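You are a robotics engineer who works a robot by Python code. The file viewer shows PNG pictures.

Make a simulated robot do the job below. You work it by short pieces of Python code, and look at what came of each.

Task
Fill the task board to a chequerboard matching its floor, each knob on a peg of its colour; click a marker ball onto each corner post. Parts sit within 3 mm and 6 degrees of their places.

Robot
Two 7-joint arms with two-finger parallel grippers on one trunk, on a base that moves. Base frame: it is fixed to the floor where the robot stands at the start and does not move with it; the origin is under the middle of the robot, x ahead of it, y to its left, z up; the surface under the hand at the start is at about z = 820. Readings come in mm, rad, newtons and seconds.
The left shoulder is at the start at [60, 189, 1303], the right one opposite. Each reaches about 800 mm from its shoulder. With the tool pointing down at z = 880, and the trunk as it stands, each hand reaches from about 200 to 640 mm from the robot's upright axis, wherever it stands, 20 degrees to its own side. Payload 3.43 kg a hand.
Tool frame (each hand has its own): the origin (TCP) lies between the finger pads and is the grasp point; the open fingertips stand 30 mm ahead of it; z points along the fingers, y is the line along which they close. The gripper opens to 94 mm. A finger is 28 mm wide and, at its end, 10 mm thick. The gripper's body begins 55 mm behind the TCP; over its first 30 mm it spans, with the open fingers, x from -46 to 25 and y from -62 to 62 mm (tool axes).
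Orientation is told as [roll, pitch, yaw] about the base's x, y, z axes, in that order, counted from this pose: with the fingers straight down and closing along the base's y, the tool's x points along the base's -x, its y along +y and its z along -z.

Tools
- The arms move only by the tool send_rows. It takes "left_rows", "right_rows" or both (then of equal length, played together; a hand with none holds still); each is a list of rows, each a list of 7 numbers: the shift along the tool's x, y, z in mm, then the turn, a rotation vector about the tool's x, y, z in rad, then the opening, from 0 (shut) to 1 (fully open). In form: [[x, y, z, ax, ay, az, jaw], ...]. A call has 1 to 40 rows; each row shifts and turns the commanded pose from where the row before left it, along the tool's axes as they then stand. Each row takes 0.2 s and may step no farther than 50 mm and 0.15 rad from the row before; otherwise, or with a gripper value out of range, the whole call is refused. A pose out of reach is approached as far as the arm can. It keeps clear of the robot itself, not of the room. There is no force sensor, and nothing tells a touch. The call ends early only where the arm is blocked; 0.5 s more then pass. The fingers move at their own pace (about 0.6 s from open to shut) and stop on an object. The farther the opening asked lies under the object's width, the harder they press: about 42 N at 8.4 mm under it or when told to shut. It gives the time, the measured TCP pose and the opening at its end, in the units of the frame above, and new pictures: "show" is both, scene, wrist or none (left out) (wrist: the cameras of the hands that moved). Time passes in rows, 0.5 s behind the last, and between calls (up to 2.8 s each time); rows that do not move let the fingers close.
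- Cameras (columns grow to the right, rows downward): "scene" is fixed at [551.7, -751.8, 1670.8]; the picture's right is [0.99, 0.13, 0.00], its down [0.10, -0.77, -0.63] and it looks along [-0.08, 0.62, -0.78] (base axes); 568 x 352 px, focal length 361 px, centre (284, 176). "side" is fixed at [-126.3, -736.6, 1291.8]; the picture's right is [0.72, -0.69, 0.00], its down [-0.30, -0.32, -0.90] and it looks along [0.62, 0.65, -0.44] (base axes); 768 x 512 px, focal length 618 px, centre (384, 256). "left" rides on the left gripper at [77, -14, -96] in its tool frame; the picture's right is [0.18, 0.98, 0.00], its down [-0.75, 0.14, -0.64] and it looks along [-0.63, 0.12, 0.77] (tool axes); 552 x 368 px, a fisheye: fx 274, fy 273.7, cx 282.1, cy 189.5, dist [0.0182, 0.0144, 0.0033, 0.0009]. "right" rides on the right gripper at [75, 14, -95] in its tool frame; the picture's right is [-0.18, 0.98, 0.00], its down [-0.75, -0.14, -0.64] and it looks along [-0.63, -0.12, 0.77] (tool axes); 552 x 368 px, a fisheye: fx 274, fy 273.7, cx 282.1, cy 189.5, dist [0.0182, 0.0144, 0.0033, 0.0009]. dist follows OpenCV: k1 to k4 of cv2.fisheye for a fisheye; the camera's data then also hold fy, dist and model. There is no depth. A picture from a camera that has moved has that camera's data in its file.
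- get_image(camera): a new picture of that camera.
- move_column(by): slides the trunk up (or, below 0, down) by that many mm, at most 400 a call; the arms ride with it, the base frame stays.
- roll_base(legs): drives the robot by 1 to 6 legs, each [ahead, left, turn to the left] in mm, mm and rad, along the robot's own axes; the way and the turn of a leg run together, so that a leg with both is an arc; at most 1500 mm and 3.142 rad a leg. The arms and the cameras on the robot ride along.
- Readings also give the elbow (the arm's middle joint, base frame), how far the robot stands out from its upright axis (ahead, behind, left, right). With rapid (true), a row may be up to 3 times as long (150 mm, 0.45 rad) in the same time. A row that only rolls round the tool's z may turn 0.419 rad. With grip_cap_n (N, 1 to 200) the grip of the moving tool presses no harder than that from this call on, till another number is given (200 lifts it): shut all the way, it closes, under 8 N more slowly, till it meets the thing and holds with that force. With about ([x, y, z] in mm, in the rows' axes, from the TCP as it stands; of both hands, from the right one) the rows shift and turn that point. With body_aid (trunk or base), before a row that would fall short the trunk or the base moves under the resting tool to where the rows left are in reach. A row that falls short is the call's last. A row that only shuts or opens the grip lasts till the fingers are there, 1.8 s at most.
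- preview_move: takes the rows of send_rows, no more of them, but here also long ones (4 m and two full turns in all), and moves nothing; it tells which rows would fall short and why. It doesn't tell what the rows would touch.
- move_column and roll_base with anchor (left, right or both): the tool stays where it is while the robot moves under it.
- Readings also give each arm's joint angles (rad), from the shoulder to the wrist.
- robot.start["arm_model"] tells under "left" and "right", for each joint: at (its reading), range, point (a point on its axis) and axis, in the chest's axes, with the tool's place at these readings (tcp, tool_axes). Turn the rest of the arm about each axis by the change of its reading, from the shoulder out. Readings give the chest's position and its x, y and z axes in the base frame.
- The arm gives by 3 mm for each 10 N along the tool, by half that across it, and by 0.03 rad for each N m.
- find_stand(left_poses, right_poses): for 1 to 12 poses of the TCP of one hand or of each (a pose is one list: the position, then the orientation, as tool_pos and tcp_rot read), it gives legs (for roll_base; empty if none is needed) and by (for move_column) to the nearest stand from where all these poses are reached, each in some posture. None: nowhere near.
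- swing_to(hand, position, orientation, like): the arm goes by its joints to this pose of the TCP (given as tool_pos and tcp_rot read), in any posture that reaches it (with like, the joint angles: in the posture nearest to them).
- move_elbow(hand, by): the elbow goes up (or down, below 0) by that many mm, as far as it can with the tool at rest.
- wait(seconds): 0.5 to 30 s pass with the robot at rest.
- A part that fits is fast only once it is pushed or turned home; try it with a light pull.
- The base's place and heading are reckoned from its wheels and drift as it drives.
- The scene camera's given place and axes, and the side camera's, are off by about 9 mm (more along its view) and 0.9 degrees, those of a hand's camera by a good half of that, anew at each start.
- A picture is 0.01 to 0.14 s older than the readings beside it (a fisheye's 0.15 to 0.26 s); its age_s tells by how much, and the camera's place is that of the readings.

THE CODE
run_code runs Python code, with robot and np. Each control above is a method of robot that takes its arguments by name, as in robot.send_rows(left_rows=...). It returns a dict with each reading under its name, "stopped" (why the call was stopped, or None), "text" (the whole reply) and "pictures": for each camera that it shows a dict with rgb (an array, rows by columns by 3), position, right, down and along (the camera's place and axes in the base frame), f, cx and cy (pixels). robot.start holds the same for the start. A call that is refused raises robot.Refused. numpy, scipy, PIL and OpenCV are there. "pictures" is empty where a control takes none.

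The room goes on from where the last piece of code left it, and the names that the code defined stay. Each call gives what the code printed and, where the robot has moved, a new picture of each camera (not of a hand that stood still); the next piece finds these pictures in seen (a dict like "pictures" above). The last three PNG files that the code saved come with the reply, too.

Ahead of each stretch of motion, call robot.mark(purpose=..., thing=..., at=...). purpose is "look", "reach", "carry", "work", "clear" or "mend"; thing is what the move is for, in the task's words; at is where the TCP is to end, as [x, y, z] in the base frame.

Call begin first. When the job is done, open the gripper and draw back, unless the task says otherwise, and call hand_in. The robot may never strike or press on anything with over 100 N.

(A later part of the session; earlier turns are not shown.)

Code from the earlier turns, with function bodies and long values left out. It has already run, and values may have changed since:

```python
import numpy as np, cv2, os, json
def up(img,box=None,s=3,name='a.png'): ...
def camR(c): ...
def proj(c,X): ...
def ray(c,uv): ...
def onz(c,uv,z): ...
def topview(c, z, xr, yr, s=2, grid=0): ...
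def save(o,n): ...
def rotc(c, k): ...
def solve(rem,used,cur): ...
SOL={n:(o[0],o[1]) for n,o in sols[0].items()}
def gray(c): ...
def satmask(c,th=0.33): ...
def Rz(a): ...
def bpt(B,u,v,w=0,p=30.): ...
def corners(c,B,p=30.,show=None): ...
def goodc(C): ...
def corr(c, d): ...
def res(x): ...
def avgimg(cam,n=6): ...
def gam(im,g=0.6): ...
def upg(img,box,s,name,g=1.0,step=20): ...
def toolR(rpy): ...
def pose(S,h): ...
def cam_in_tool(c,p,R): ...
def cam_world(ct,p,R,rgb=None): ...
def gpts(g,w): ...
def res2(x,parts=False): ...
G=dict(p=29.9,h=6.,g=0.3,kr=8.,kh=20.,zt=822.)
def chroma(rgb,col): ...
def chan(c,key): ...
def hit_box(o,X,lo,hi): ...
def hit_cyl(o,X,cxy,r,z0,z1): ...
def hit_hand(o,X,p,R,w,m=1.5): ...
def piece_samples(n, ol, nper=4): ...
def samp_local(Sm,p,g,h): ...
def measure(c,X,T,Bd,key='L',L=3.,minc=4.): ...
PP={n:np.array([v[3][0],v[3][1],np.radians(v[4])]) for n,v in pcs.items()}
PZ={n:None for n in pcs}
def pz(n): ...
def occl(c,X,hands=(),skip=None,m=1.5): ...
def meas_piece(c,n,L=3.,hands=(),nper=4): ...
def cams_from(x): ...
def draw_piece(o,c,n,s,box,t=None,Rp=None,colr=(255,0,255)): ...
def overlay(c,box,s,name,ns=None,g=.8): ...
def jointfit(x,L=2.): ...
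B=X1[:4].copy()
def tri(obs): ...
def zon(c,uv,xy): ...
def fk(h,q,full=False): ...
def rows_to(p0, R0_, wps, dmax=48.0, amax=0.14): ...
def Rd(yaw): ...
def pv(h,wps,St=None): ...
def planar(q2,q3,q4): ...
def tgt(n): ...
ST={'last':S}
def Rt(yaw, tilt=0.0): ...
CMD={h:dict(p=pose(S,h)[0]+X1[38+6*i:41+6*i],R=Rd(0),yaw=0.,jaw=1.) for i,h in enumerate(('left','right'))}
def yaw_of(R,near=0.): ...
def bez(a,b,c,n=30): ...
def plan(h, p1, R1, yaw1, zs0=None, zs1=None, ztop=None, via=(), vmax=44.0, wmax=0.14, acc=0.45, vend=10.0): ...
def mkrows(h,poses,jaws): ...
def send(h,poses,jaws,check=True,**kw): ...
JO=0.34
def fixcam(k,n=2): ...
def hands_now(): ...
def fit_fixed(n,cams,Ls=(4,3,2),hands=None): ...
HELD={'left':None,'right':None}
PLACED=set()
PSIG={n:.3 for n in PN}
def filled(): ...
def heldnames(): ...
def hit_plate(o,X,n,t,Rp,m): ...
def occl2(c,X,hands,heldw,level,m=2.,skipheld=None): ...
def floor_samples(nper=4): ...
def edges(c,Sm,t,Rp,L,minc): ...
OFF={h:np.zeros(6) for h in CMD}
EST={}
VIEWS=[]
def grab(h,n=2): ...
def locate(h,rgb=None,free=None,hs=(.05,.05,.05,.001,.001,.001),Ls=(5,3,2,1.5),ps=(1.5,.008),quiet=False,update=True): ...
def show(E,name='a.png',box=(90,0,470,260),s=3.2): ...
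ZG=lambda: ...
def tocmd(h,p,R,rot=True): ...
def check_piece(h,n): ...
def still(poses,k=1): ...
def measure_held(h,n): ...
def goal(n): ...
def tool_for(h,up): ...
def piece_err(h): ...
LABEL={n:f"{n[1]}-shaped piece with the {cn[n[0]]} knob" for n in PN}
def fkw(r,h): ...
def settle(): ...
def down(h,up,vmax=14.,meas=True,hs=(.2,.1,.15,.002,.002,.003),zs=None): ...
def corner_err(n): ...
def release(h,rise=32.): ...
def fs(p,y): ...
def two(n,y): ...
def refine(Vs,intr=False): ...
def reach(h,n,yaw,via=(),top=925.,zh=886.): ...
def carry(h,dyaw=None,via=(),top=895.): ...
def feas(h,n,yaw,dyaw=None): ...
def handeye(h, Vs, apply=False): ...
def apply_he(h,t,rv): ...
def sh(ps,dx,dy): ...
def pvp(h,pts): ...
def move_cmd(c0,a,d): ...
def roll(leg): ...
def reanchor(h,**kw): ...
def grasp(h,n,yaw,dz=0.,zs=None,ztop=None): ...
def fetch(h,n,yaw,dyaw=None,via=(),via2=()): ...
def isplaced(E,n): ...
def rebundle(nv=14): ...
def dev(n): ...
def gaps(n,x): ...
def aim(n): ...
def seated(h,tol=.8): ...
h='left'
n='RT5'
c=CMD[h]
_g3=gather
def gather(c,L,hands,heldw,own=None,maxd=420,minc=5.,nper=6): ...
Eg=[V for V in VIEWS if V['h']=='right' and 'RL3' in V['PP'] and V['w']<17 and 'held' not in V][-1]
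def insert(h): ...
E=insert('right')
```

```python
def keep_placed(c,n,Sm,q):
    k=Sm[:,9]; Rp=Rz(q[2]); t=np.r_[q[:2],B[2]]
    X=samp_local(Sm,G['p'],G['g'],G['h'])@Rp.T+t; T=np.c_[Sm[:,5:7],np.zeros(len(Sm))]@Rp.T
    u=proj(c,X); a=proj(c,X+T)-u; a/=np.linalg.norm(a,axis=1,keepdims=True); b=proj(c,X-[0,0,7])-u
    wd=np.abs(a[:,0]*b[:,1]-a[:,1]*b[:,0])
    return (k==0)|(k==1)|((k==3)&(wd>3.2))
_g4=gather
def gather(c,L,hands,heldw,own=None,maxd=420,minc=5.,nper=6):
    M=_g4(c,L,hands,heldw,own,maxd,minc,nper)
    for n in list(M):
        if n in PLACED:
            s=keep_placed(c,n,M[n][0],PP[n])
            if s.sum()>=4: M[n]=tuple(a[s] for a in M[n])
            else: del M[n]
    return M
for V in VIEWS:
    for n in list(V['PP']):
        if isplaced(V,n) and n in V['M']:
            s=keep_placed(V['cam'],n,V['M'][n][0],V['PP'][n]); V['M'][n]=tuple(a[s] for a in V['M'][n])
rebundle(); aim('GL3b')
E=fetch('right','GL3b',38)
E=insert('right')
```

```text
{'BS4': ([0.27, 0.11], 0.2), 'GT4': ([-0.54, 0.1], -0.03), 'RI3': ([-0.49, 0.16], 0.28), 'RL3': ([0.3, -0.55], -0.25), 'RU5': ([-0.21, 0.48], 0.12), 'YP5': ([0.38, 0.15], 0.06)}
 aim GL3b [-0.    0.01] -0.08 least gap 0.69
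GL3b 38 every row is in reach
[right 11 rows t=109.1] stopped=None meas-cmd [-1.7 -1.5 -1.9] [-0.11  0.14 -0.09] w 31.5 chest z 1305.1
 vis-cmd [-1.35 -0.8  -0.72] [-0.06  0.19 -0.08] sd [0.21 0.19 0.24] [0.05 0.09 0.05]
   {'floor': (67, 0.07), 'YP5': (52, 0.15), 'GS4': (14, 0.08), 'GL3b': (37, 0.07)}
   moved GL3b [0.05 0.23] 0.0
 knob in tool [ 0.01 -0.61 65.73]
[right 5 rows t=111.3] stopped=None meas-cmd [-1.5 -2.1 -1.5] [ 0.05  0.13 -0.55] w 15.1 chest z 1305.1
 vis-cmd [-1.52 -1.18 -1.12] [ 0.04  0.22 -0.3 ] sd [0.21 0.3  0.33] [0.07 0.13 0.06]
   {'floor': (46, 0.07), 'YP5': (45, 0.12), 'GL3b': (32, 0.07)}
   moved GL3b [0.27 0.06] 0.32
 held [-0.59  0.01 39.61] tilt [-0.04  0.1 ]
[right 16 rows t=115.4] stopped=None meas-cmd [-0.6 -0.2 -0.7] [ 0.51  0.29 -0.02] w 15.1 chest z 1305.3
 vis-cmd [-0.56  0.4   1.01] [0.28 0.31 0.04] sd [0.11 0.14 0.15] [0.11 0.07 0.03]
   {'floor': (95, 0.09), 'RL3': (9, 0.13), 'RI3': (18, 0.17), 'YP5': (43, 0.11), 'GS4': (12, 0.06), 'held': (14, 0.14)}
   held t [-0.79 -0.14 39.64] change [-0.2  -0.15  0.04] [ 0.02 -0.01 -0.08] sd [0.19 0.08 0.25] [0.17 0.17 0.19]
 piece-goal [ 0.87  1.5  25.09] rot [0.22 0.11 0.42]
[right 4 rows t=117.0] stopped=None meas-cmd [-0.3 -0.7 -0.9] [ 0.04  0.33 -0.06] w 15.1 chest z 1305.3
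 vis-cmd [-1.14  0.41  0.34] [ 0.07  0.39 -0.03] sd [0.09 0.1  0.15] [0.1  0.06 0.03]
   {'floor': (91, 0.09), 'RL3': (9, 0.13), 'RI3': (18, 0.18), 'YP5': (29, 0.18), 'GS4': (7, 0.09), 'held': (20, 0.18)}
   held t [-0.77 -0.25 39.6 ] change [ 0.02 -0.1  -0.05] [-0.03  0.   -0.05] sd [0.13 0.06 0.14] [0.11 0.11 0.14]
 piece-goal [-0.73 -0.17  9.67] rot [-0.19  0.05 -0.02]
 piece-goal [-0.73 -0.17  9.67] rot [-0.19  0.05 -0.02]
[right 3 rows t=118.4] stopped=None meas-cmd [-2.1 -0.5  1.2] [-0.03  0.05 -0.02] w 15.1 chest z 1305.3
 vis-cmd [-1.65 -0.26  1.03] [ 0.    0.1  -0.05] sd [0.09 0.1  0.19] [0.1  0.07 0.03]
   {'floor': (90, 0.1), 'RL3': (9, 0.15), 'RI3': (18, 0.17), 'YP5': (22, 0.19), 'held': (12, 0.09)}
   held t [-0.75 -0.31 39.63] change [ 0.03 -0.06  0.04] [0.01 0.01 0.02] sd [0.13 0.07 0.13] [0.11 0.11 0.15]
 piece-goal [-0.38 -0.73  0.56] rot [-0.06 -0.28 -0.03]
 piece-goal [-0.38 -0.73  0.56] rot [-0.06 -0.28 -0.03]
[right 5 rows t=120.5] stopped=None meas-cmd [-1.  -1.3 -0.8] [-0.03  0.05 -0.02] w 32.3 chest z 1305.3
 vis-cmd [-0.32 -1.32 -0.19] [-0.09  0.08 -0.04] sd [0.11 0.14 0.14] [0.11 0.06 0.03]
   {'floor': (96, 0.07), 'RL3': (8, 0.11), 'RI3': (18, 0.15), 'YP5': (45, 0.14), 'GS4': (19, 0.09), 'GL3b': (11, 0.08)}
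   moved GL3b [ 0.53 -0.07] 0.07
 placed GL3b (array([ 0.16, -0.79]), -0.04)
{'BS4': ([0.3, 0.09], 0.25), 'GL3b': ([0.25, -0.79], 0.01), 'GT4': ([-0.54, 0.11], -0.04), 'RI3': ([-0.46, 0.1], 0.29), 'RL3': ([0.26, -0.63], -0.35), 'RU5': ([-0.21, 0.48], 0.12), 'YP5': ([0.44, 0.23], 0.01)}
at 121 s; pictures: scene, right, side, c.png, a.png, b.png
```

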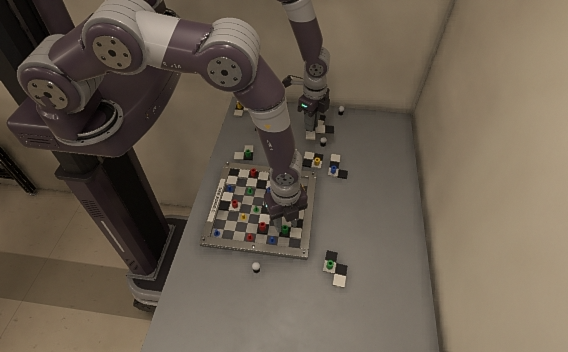

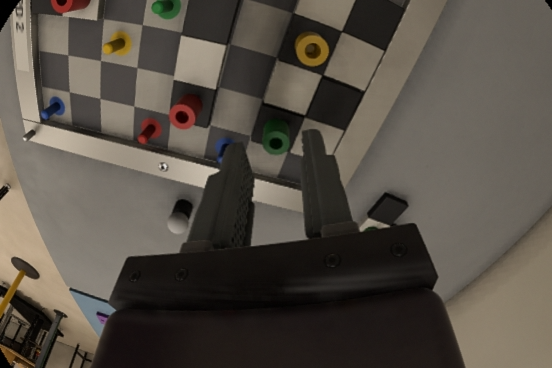

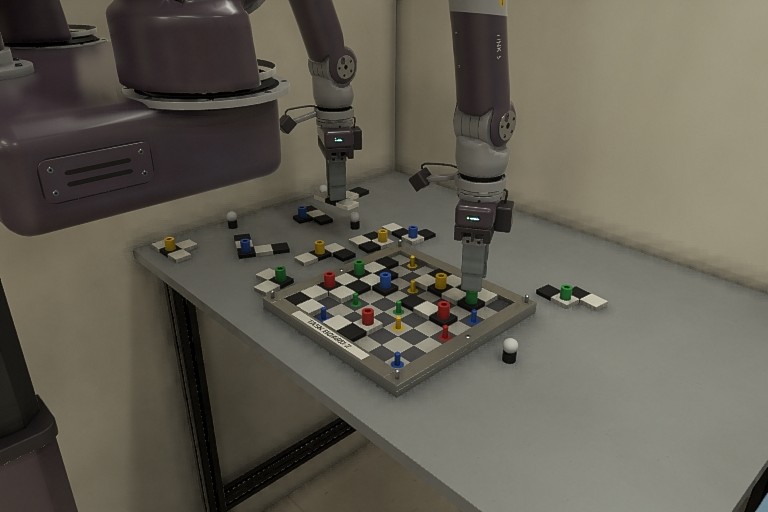

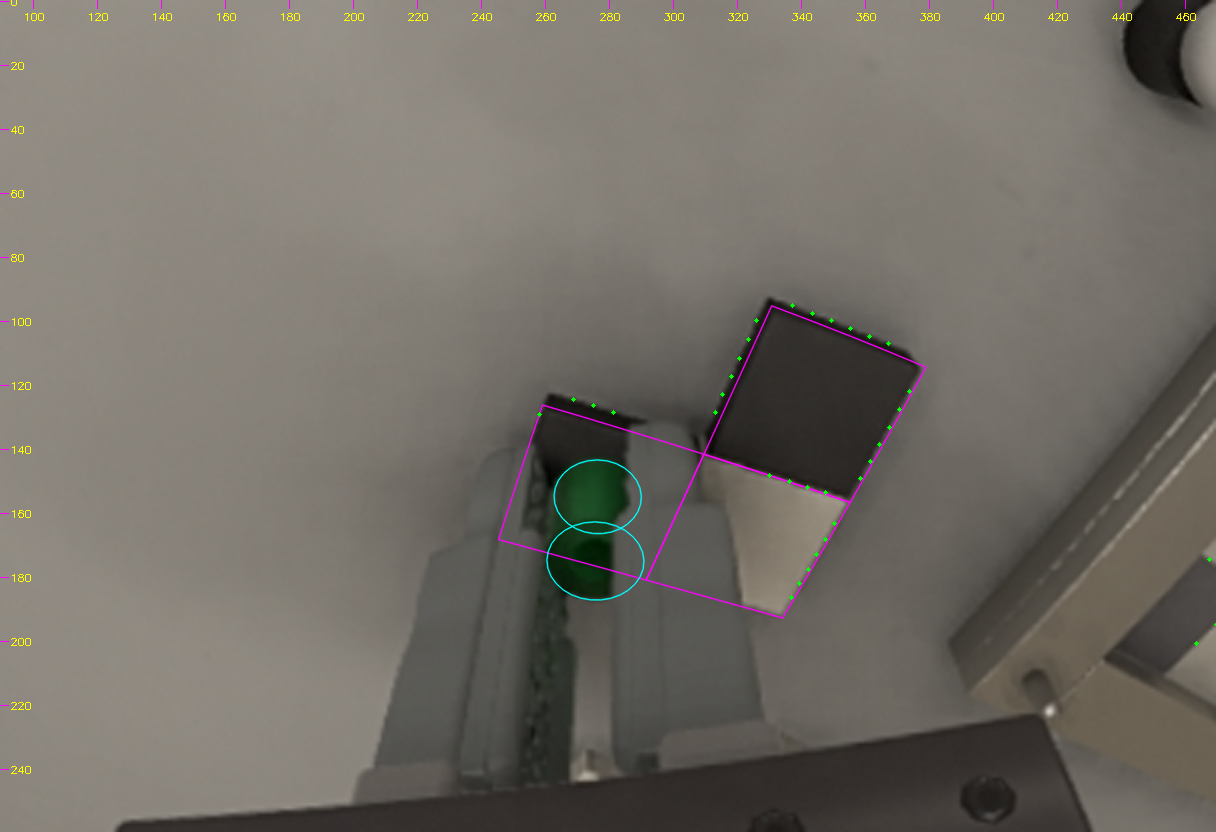

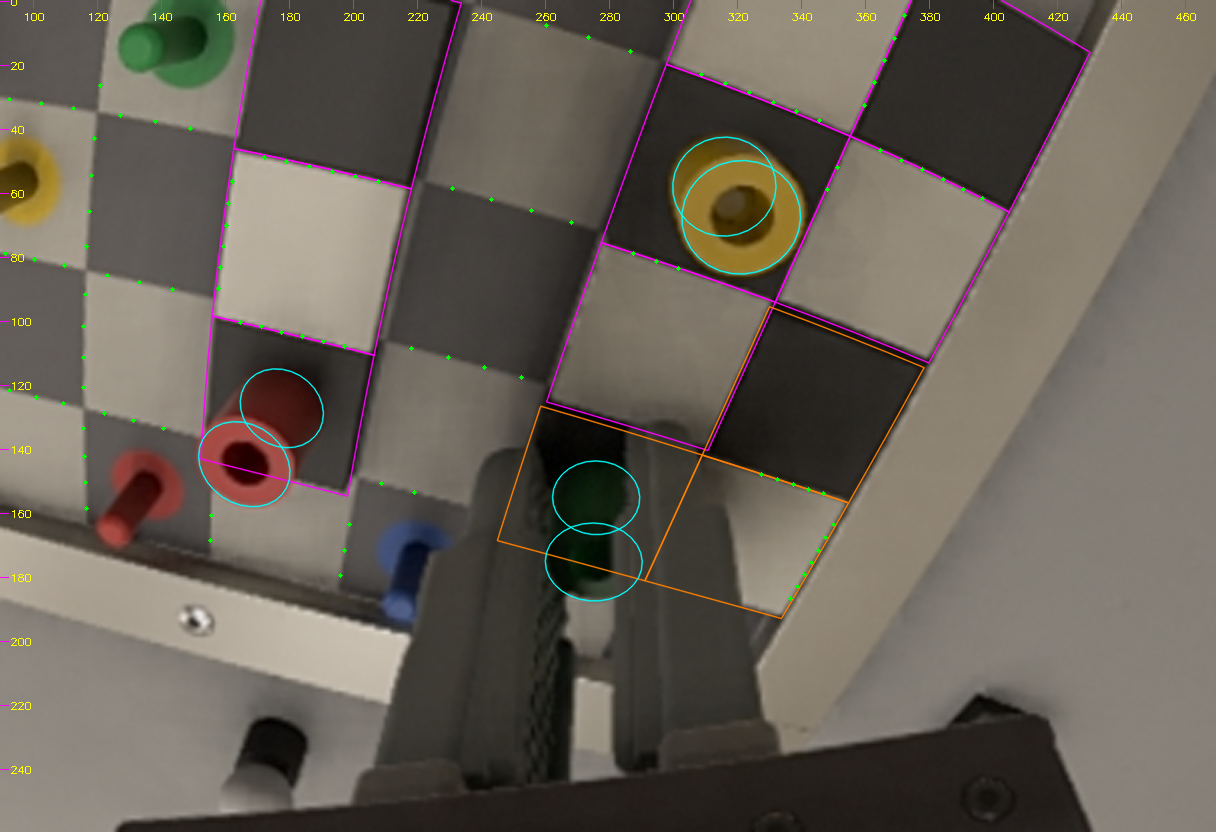

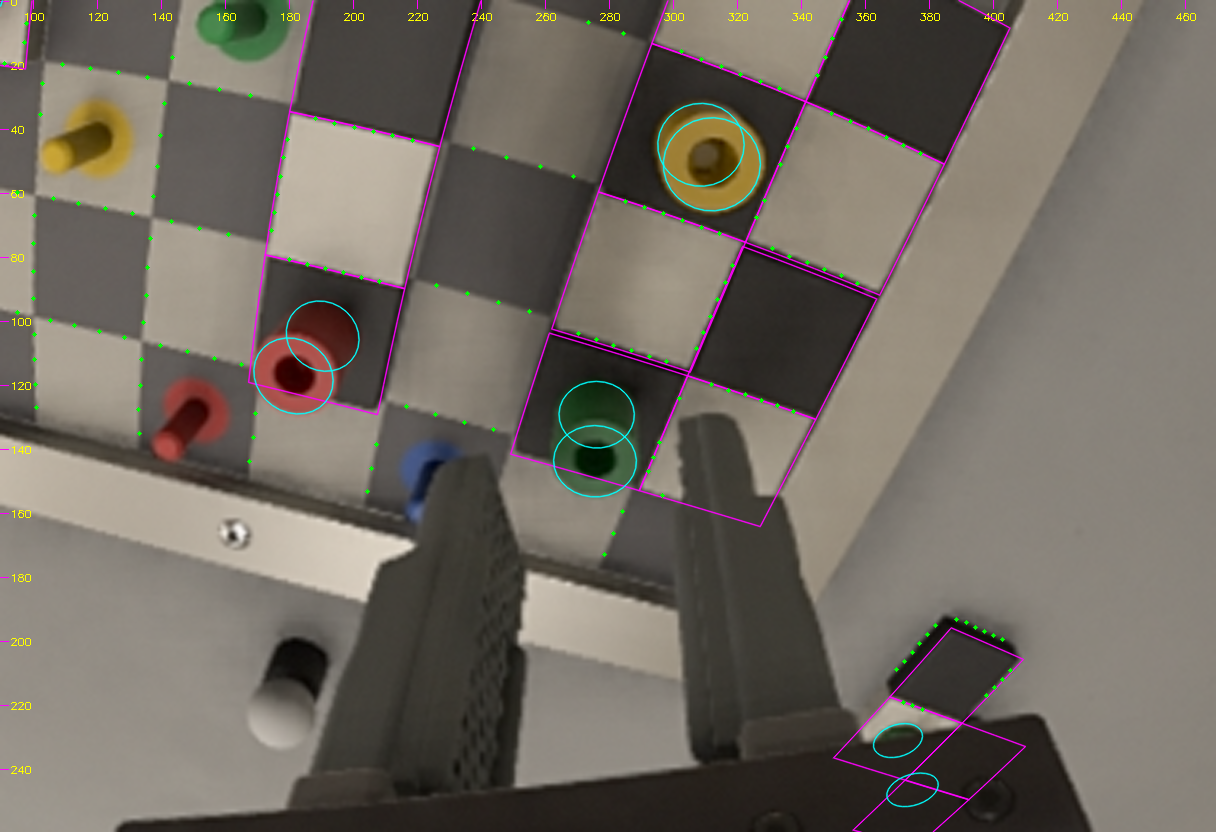

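```python
def cur_dev(h):
    n=HELD[h]['n']; E=EST[h]; H=HELD[h]; tw=E['p']+E['R']@H['t']; Rw=E['R']@H['R']
    a=(np.arctan2(Rw[1,0],Rw[0,0])-B[3]-SOL[n][1]*np.pi/2+np.pi)%(2*np.pi)-np.pi
    return np.r_[((tw-tgt(n)[0])@Rz(B[3]))[:2],a]
def insert(h):
    n=HELD[h]['n']
    E=down(h,10.3,zs=20,vmax=16); d,a=piece_err(h); print('  gap now',gaps(n,cur_dev(h)).min().round(2))
    if d[2]>13 or np.abs(d[:2]).max()>1.2 or abs(a[2])>.8: show(E); raise RuntimeError('check at peg')
    return finish(h)
def finish(h):
    n=HELD[h]['n']
    E=down(h,-.2,zs=8.8); show(E,'a.png'); d,a=piece_err(h)
    if d[2]>1.6 or np.abs(a[:2]).max()>1: raise RuntimeError('not seated')
    g=gaps(n,cur_dev(h)).min(); print('  gap',g.round(2))
    if not seated(h,.62):
        E=down(h,-.1); d,a=piece_err(h)
        if d[2]>1.2 or np.abs(d[:2]).max()>1: raise RuntimeError('not seated')
    E=release(h); show(E,'b.png'); rebundle(); return E
aim('GS4')
E=fetch('right','GS4',-62)
E=insert('right')
```

```text
aim GS4 [-0.15  0.01] 0.05 least gap 0.42
GS4 -62 every row is in reach
[right 7 rows t=122.8] stopped=None meas-cmd [-2.1 -2.9 -0.6] [ 0.08  0.24 -0.03] w 32.3 chest z 1305.4
 vis-cmd [-1.64 -1.67 -0.43] [-0.23  0.23  0.1 ] sd [0.44 0.98 0.37] [0.28 0.16 0.35]
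   {'floor': (9, 0.06), 'GS4': (47, 0.12)}
   moved GS4 [-0.28  0.04] 0.03
 knob in tool [-0.09  1.33 65.95]
[right 5 rows t=125.0] stopped=None meas-cmd [-1.8 -1.3 -3.5] [-0.18  0.26 -0.41] w 15.4 chest z 1305.3
 vis-cmd [-2.07  0.07 -0.75] [-0.14  0.33 -0.23] sd [0.39 0.53 0.29] [0.36 0.14 0.29]
   {'floor': (9, 0.1), 'GS4': (26, 0.06), 'GL3b': (6, 0.07)}
   moved GS4 [ 0.63 -0.05] 0.77
 held [-2.17  0.14 39.68] tilt [ 0.13 -0.05]
[right 16 rows t=129.6] stopped=None meas-cmd [-0.4 -0.  -0.6] [-0.08  0.22 -0.25] w 15.4 chest z 1307.2
 vis-cmd [ 0.17 -1.05  0.13] [-0.02  0.27 -0.13] sd [0.07 0.05 0.07] [0.03 0.06 0.02]
   {'floor': (100, 0.09), 'RL3': (30, 0.1), 'RU5': (54, 0.07), 'RI3': (11, 0.08), 'BV5': (66, 0.07), 'BS4': (36, 0.07), 'YL4': (16, 0.06), 'YP5': (7, 0.09), 'GL3a': (47, 0.04), 'GL3b': (9, 0.04), 'held': (9, 0.06)}
   held t [-2.2   0.1  39.76] change [-0.03 -0.04  0.08] [ 0.01  0.   -0.  ] sd [0.16 0.08 0.24] [0.17 0.16 0.15]
 piece-goal [ 2.32 -1.05 23.8 ] rot [ 0.11 -0.07  0.09]
[right 3 rows t=131.0] stopped=None meas-cmd [-0.9 -2.1 -0.6] [ 0.03  0.16 -0.16] w 15.4 chest z 1307.2
 vis-cmd [-0.08 -1.53  0.33] [ 0.08  0.21 -0.03] sd [0.06 0.04 0.06] [0.03 0.06 0.02]
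   {'floor': (96, 0.09), 'RL3': (26, 0.07), 'RU5': (54, 0.09), 'RI3': (11, 0.12), 'BV5': (59, 0.07), 'BS4': (27, 0.08), 'YL4': (15, 0.05), 'YP5': (8, 0.15), 'GL3a': (42, 0.06), 'GL3b': (6, 0.05), 'held': (5, 0.09)}
   held t [-2.17  0.06 39.78] change [ 0.03 -0.04  0.03] [ 0.01  0.01 -0.02] sd [0.13 0.08 0.14] [0.11 0.11 0.17]
 piece-goal [-0.21 -0.46 10.48] rot [ 0.09 -0.06  0.12]
 piece-goal [-0.21 -0.46 10.48] rot [ 0.09 -0.06  0.12]
  gap now 0.35
[right 3 rows t=132.5] stopped=None meas-cmd [ 1.1 -1.  -1. ] [ 0.11  0.09 -0.03] w 15.3 chest z 1307.2
 vis-cmd [ 0.73 -1.67  0.47] [0.15 0.17 0.1 ] sd [0.05 0.04 0.06] [0.03 0.06 0.02]
   {'floor': (94, 0.11), 'RL3': (29, 0.1), 'RU5': (53, 0.08), 'RI3': (9, 0.1), 'BV5': (42, 0.09), 'BS4': (21, 0.07), 'YL4': (15, 0.06), 'YP5': (6, 0.04), 'GL3a': (28, 0.04)}
   held t [-2.17  0.06 39.78] change [-0. -0. -0.] [-0.  0. -0.] sd [0.2  0.1  0.15] [0.11 0.11 0.17]
 piece-goal [ 0.84 -0.09 -0.06] rot [ 0.07 -0.04  0.13]
 piece-goal [ 0.84 -0.09 -0.06] rot [ 0.07 -0.04  0.13]
  gap -0.38
 piece-goal [ 0.84 -0.09 -0.06] rot [ 0.07 -0.04  0.13]
[right 1 rows t=133.5] stopped=None meas-cmd [-0.1 -1.8 -0.8] [ 0.14  0.22 -0.25] w 15.3 chest z 1307.2
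 vis-cmd [ 0.76 -1.7   0.47] [ 0.18  0.16 -0.29] sd [0.05 0.04 0.06] [0.03 0.06 0.02]
   {'floor': (94, 0.1), 'RL3': (29, 0.09), 'RU5': (54, 0.08), 'RI3': (9, 0.14), 'BV5': (42, 0.08), 'BS4': (21, 0.12), 'YL4': (16, 0.09), 'YP5': (6, 0.08), 'GL3a': (27, 0.04)}
   held t [-2.17  0.06 39.78] change [-0. -0.  0.] [ 0. -0. -0.] sd [0.2  0.1  0.15] [0.11 0.11 0.17]
 piece-goal [ 0.05 -0.03 -0.1 ] rot [ 0.02 -0.01 -0.39]
 piece-goal [ 0.05 -0.03 -0.1 ] rot [ 0.02 -0.01 -0.39]
[right 5 rows t=134.8] stopped=stopped in row 1 (right hand): the arm was blocked; the commanded pose is now the measured one meas-cmd [  0.1  -1.  -33. ] [ 0.17  0.18 -0.42] w 26.5 chest z 1307.1
time_s: 134.8
left_tool_pos: [538.8, 96.8, 925.4]
left_tcp_rot: [0.0, 0.006, -0.518]
left_grip_width: 15.2
left_joint angles: [-0.023, 1.004, 0.499, 1.257, -0.005, 0.384, -0.494]
left_elbow: [406.0, 101.9, 1367.3]
right_tool_pos: [411.9, -193.9, 867.7]
right_tcp_rot: [0.0, 0.002, 0.569]
right_grip_width: 26.5
right_joint angles: [-0.257, 1.018, 0.621, 1.569, 0.01, -0.066, -0.319]
right_elbow: [391.9, -197.4, 1349.9]
right joints allow a turn about the tool's z of: [6.109, -5.411]
trunk travel left (down, up): [-880.0, 110.0]
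robot x, y, heading: [51.2, -88.9, 0.008]
stands out: [537.0, 260.0, 256.0, 268.0]
chest position: [54.7, -84.2, 1307.1]
chest axes: [[1.0, 0.0034, -0.0023], [-0.0034, 1.0, -0.0003], [0.0023, 0.0003, 1.0]]
stopped in row 1 (right hand): the arm was blocked; the commanded pose is now the measured one
Traceback (most recent call last):
  File "code49", line 10, in insert
    return finish(h)
  File "code49", line 19, in finish
    E=release(h); show(E,'b.png'); rebundle(); return E
  File "code27", line 11, in release
    send(h,ps,JO)
    ~~~~^^^^^^^^^
  File "code14", line 58, in send
    if r['stopped']: print(r['text']); raise RuntimeError('stopped')
                                       ^^^^^^^^^^^^^^^^^^^^^^^^^^^^^
RuntimeError: stopped
at 135 s; pictures: scene, right, side, c.png, a.png
```

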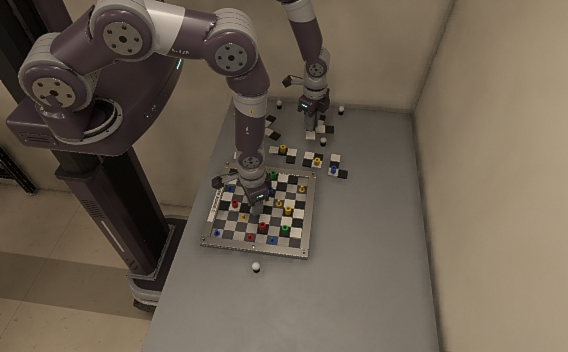

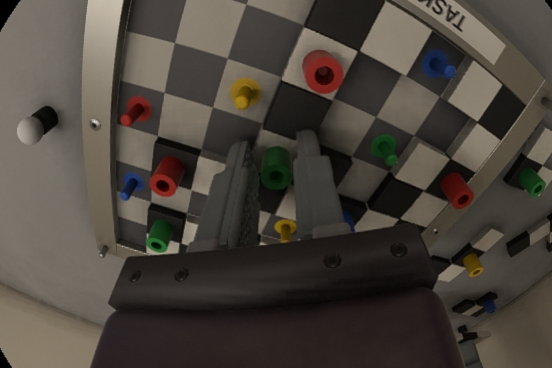

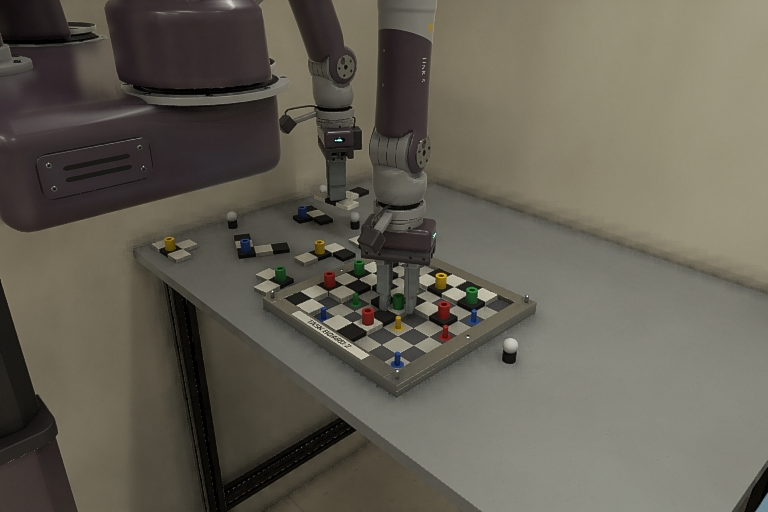

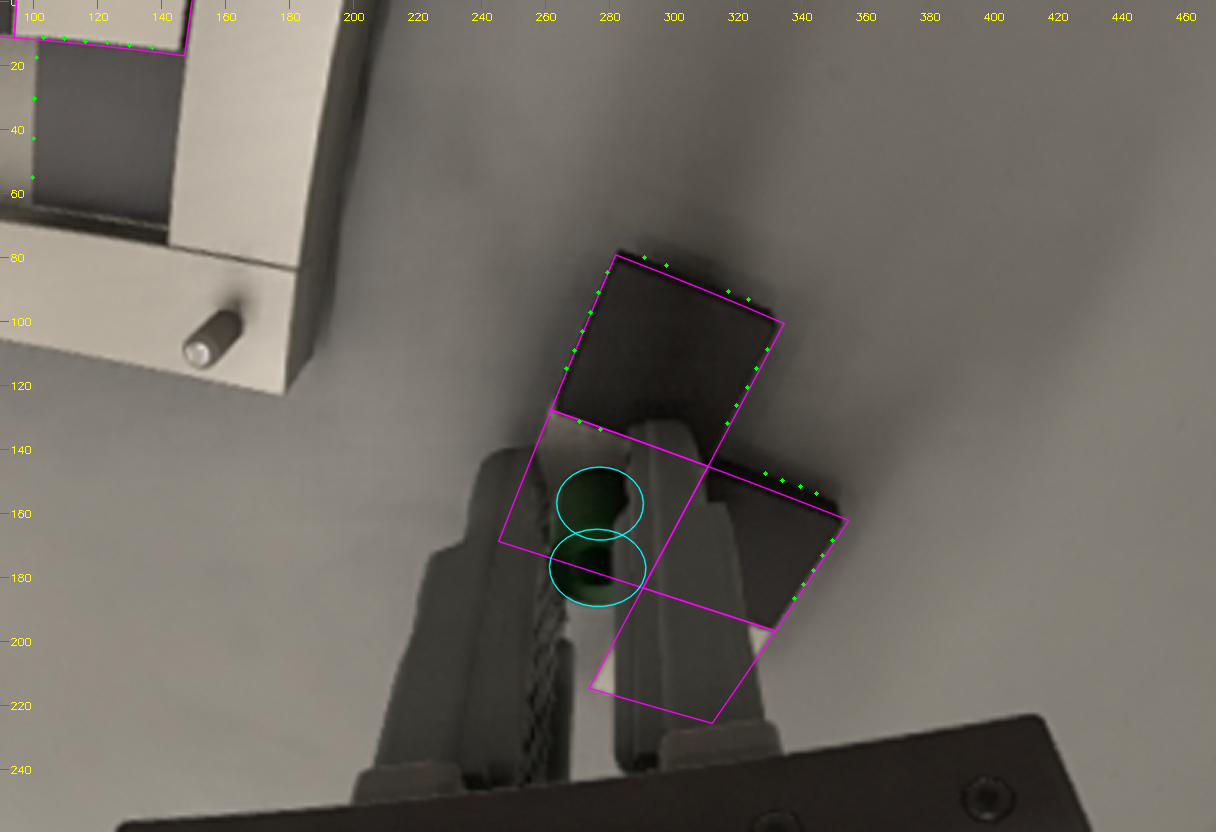

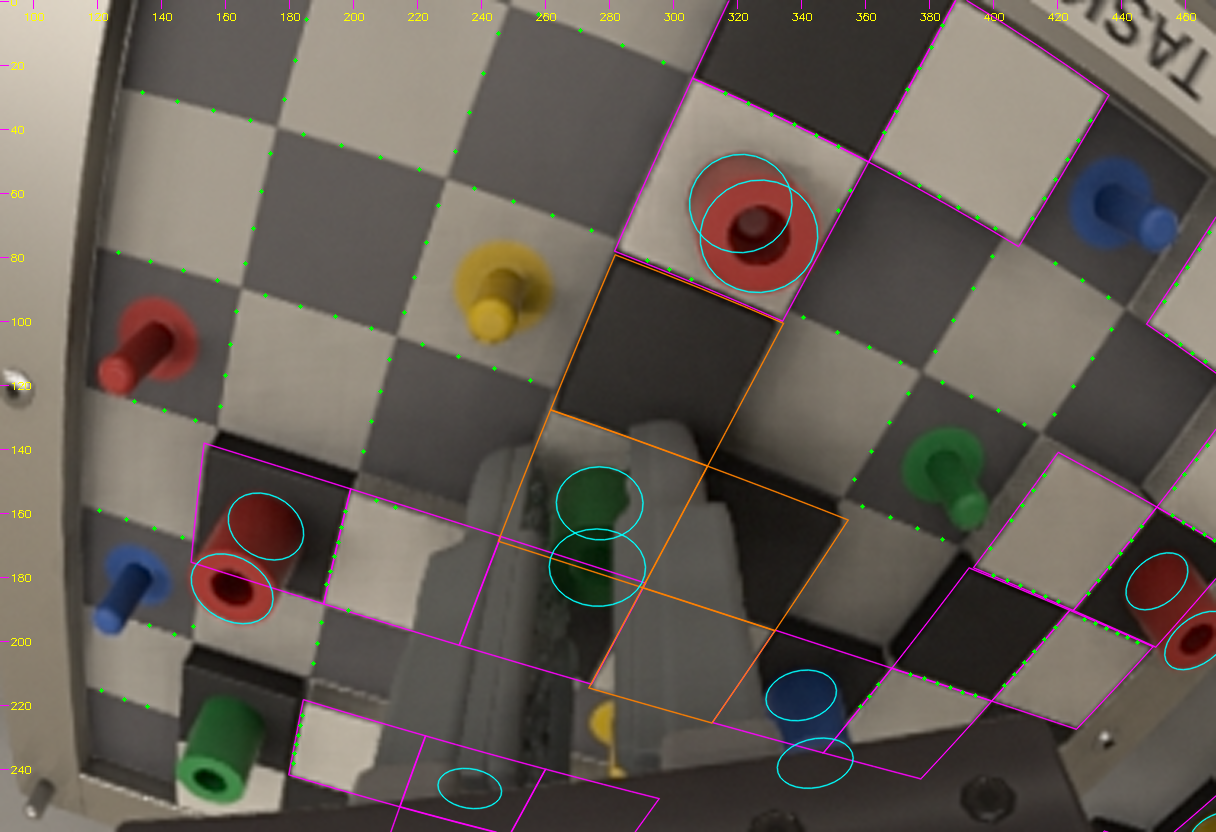

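```python
h='right'; n='GS4'
H=HELD[h]; E=EST[h]; tw=E['p']+E['R']@H['t']; Rw=E['R']@H['R']
CMD[h]['p']=E['cmd'][0].copy(); CMD[h]['R']=E['cmd'][1].copy()
PP[n]=np.r_[tw[:2],np.arctan2(Rw[1,0],Rw[0,0])]; PZ[n]=B[2]; PLACED.add(n); HELD[h]=None; PSIG[n]=.12
settle(); print(ST['last']['right_tool_pos'],ST['last']['right_tcp_rot'],ST['last']['right_grip_width'])
E=locate(h,free={n:.4},Ls=(4,2.5,1.5)); print(corner_err(n),E['p'],E['p'][2]-30-B[2]-7)
show(E,'a.png'); upg(E['cam']['rgb'],(200,70,380,250),6,'b.png',.7)
s=fixcam('side'); upg(s['rgb'],(340,260,460,350),10,'c.png',.8);
```

```text
[412.0, -193.9, 867.8] [0.0, 0.002, 0.569] 26.5
 vis-cmd [ 0.09 -1.52  0.62] [ 0.18  0.14 -0.27] sd [0.05 0.04 0.06] [0.03 0.06 0.02]
   {'floor': (94, 0.1), 'RL3': (29, 0.08), 'RU5': (54, 0.09), 'RI3': (7, 0.08), 'BV5': (42, 0.06), 'BS4': (19, 0.06), 'YL4': (16, 0.07), 'GL3a': (28, 0.04), 'GS4': (7, 0.08)}
   moved GS4 [-0.07  0.  ] 0.3
(array([-0.18, -0.02]), -0.05) [ 411.934 -194.403  869.359] 2.837813726177501
at 135 s; pictures: scene, side, a.png, b.png, c.png
```

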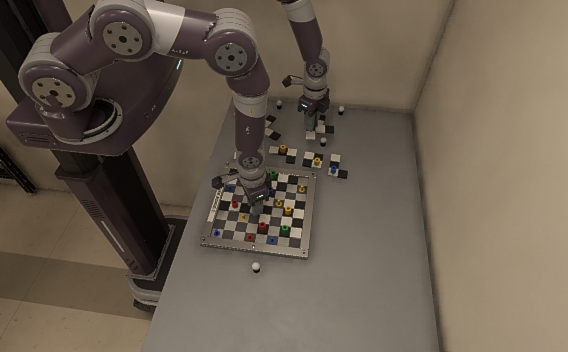

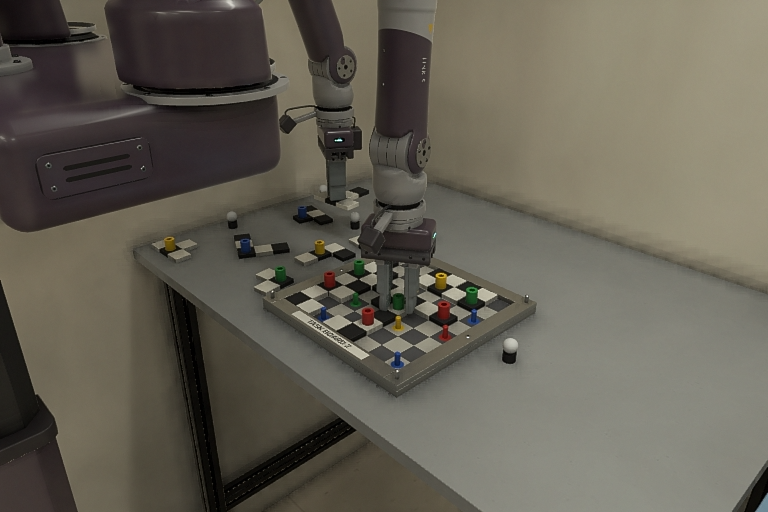

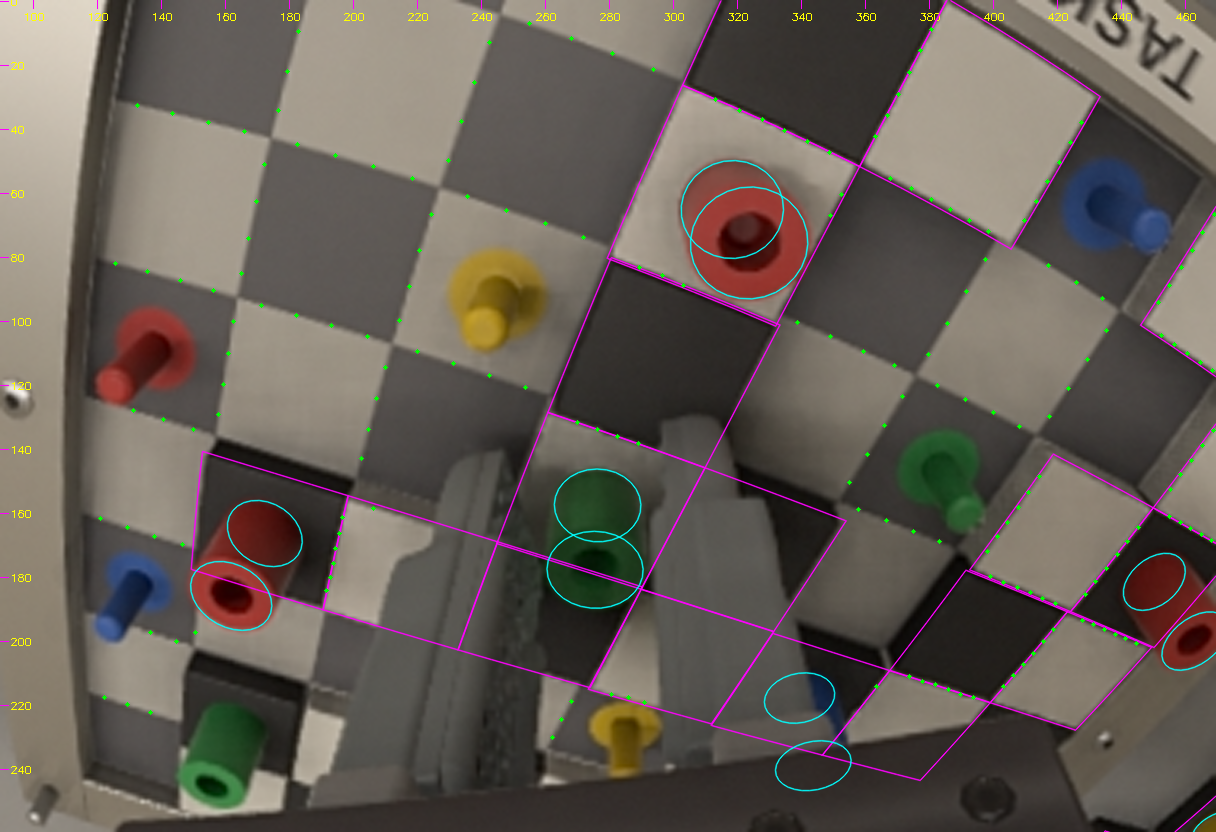

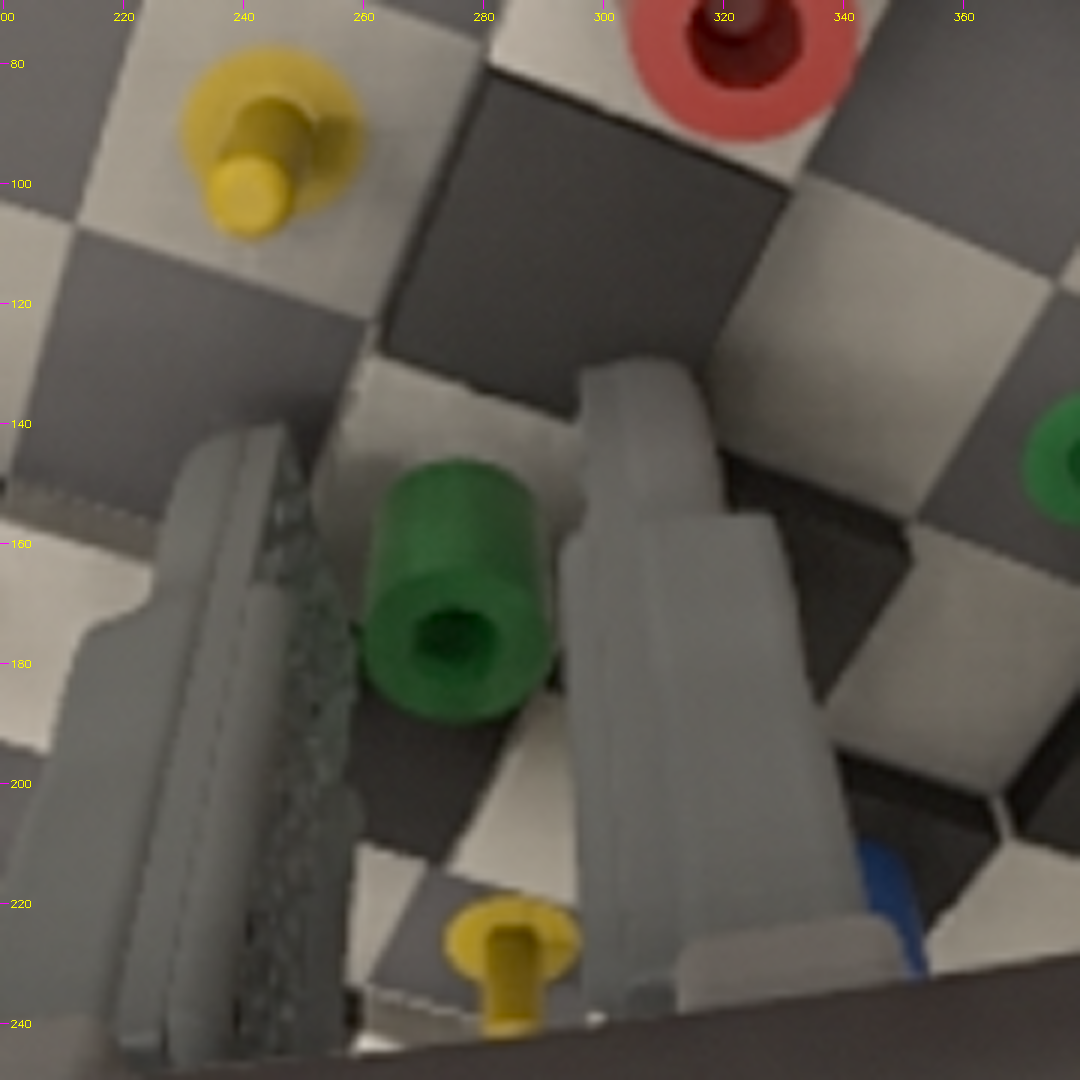

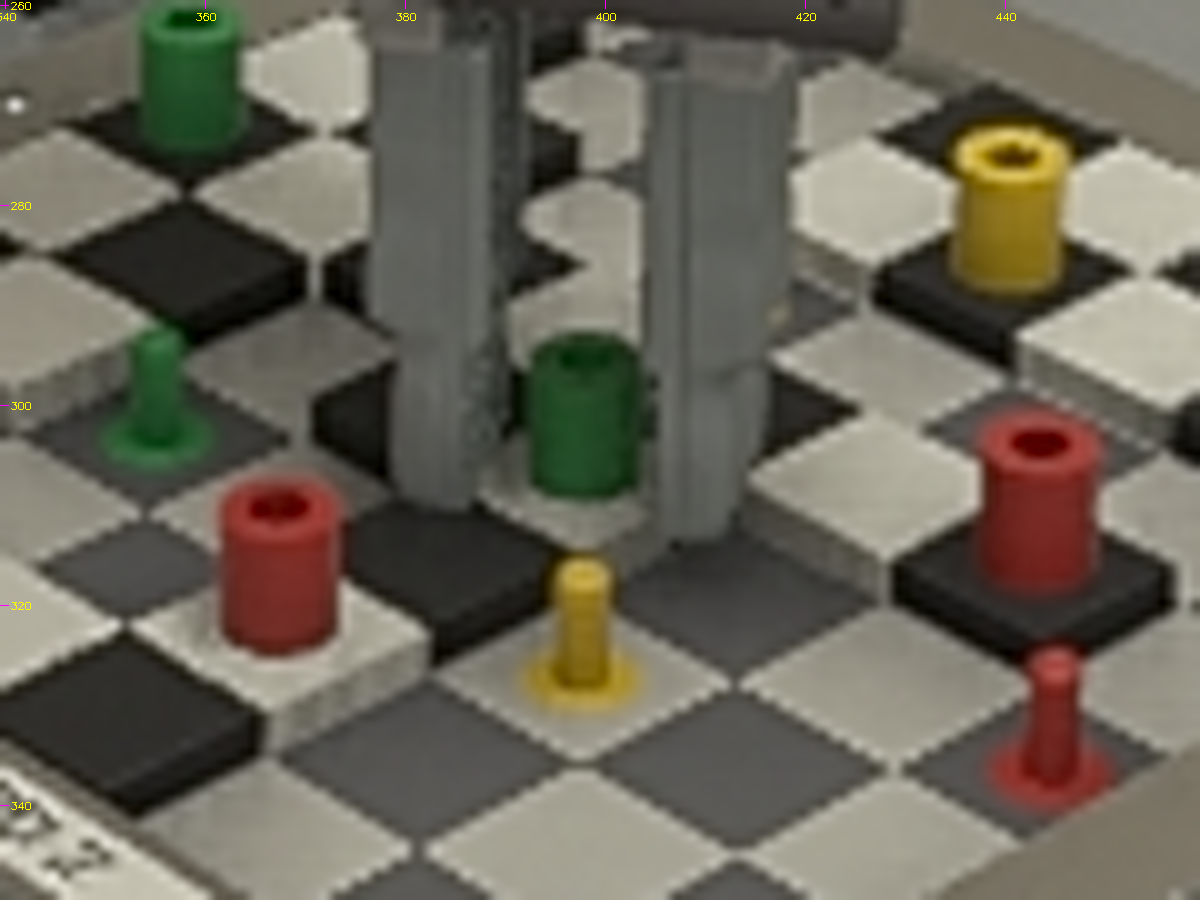

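```python
box=(370,285,430,325); o=upg(s['rgb'],box,22,None,.7,5)
for z,colr in((30,(255,0,255)),(32.8,(0,255,255))):
  for sg in(-1,1):
    Q=np.array([(14,sg*13.25,z),(14,sg*23.25,z),(-14,sg*23.25,z),(-14,sg*13.25,z)])@E['R'].T+E['p']
    cv2.polylines(o,[((proj(s,Q)-box[:2]+.5)*22).astype(np.int32)],True,colr,1,cv2.LINE_AA)
save(o,'a.png')
```

```text
at 135 s; pictures: a.png
```

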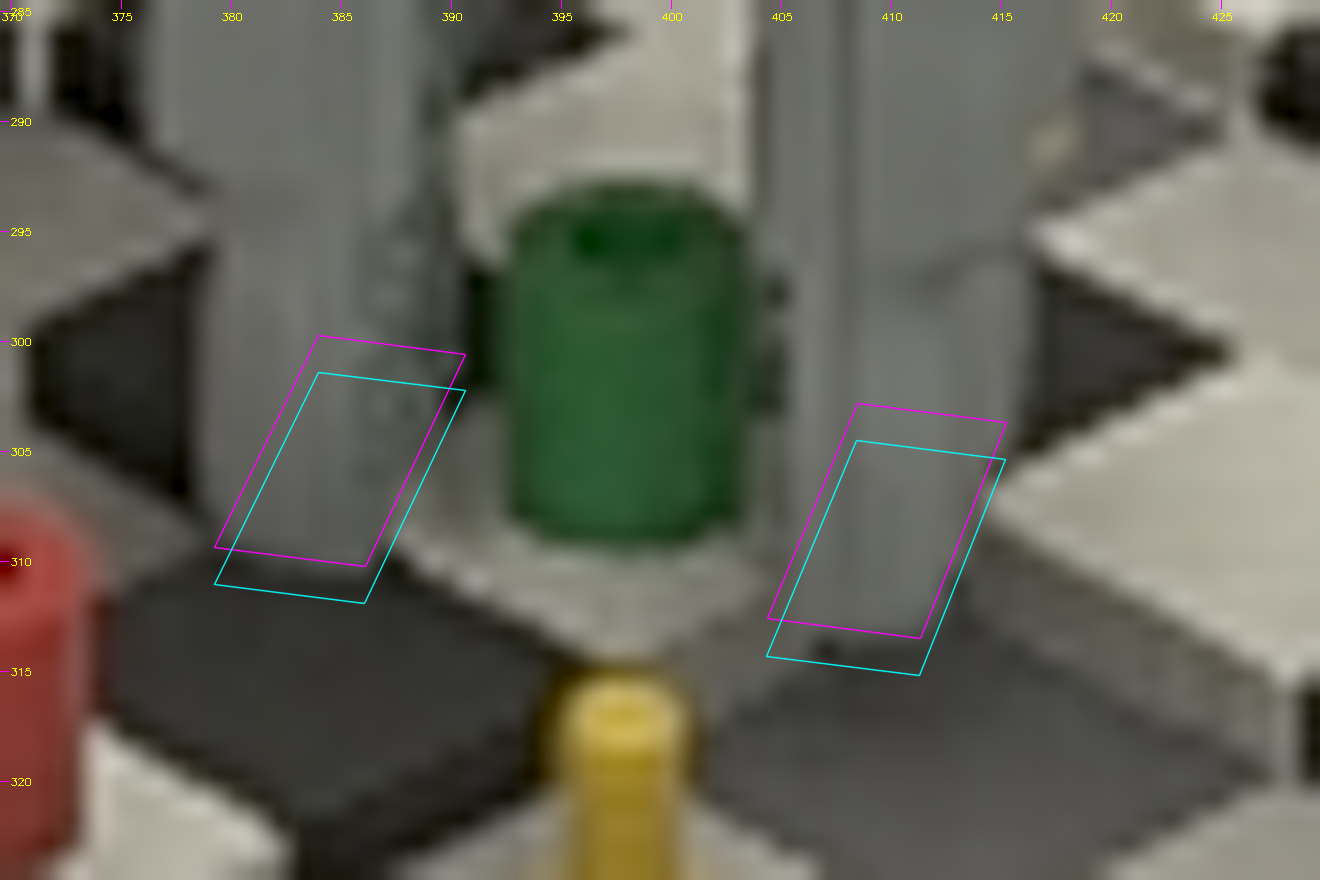

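```python
c=CMD[h]; p1=c['p']+[0,0,32]
robot.mark(purpose='clear',thing=LABEL[n],at=[float(v) for v in p1])
send(h,plan(h,p1,c['R'],c['yaw'],vmax=20),JO); settle()
E=locate(h,free={n:.4},Ls=(4,2.5,1.5)); show(E,'a.png'); rebundle()
robot.mark(purpose='clear',thing='task board',at=[440.,-560.,950.])
p,R=tocmd(h,[440,-560,950],Rt(15))
send(h,plan(h,p,R,15,ztop=945),JO);
```

```text
[right 5 rows t=136.6] stopped=None meas-cmd [-0.8 -1.5 -0. ] [ 0.17  0.18 -0.42] w 32.2 chest z 1307.2
 vis-cmd [ 0.56 -1.95  0.14] [ 0.17  0.25 -0.27] sd [0.08 0.05 0.08] [0.03 0.06 0.02]
   {'floor': (99, 0.09), 'RL3': (31, 0.1), 'RU5': (54, 0.07), 'RI3': (9, 0.06), 'BV5': (70, 0.09), 'BS4': (24, 0.06), 'YL4': (16, 0.04), 'YP5': (13, 0.12), 'GL3a': (49, 0.07), 'GS4': (14, 0.06)}
   moved GS4 [ 0.03 -0.05] -0.15
{'BS4': ([0.35, 0.11], 0.26), 'GL3b': ([0.31, -0.79], 0.11), 'GS4': ([-0.16, -0.08], -0.15), 'GT4': ([-0.53, 0.13], -0.03), 'RI3': ([-0.34, 0.11], 0.33), 'RL3': ([0.24, -0.4], -0.18), 'RU5': ([-0.19, 0.72], 0.11), 'YP5': ([0.51, 0.33], 0.02)}
[right 12 rows t=140.5] stopped=None meas-cmd [-1.4 -0.5 -1.3] [ 0.36  0.42 -0.49] w 32.2 chest z 1307.6
at 141 s; pictures: scene, right, side, a.png
```

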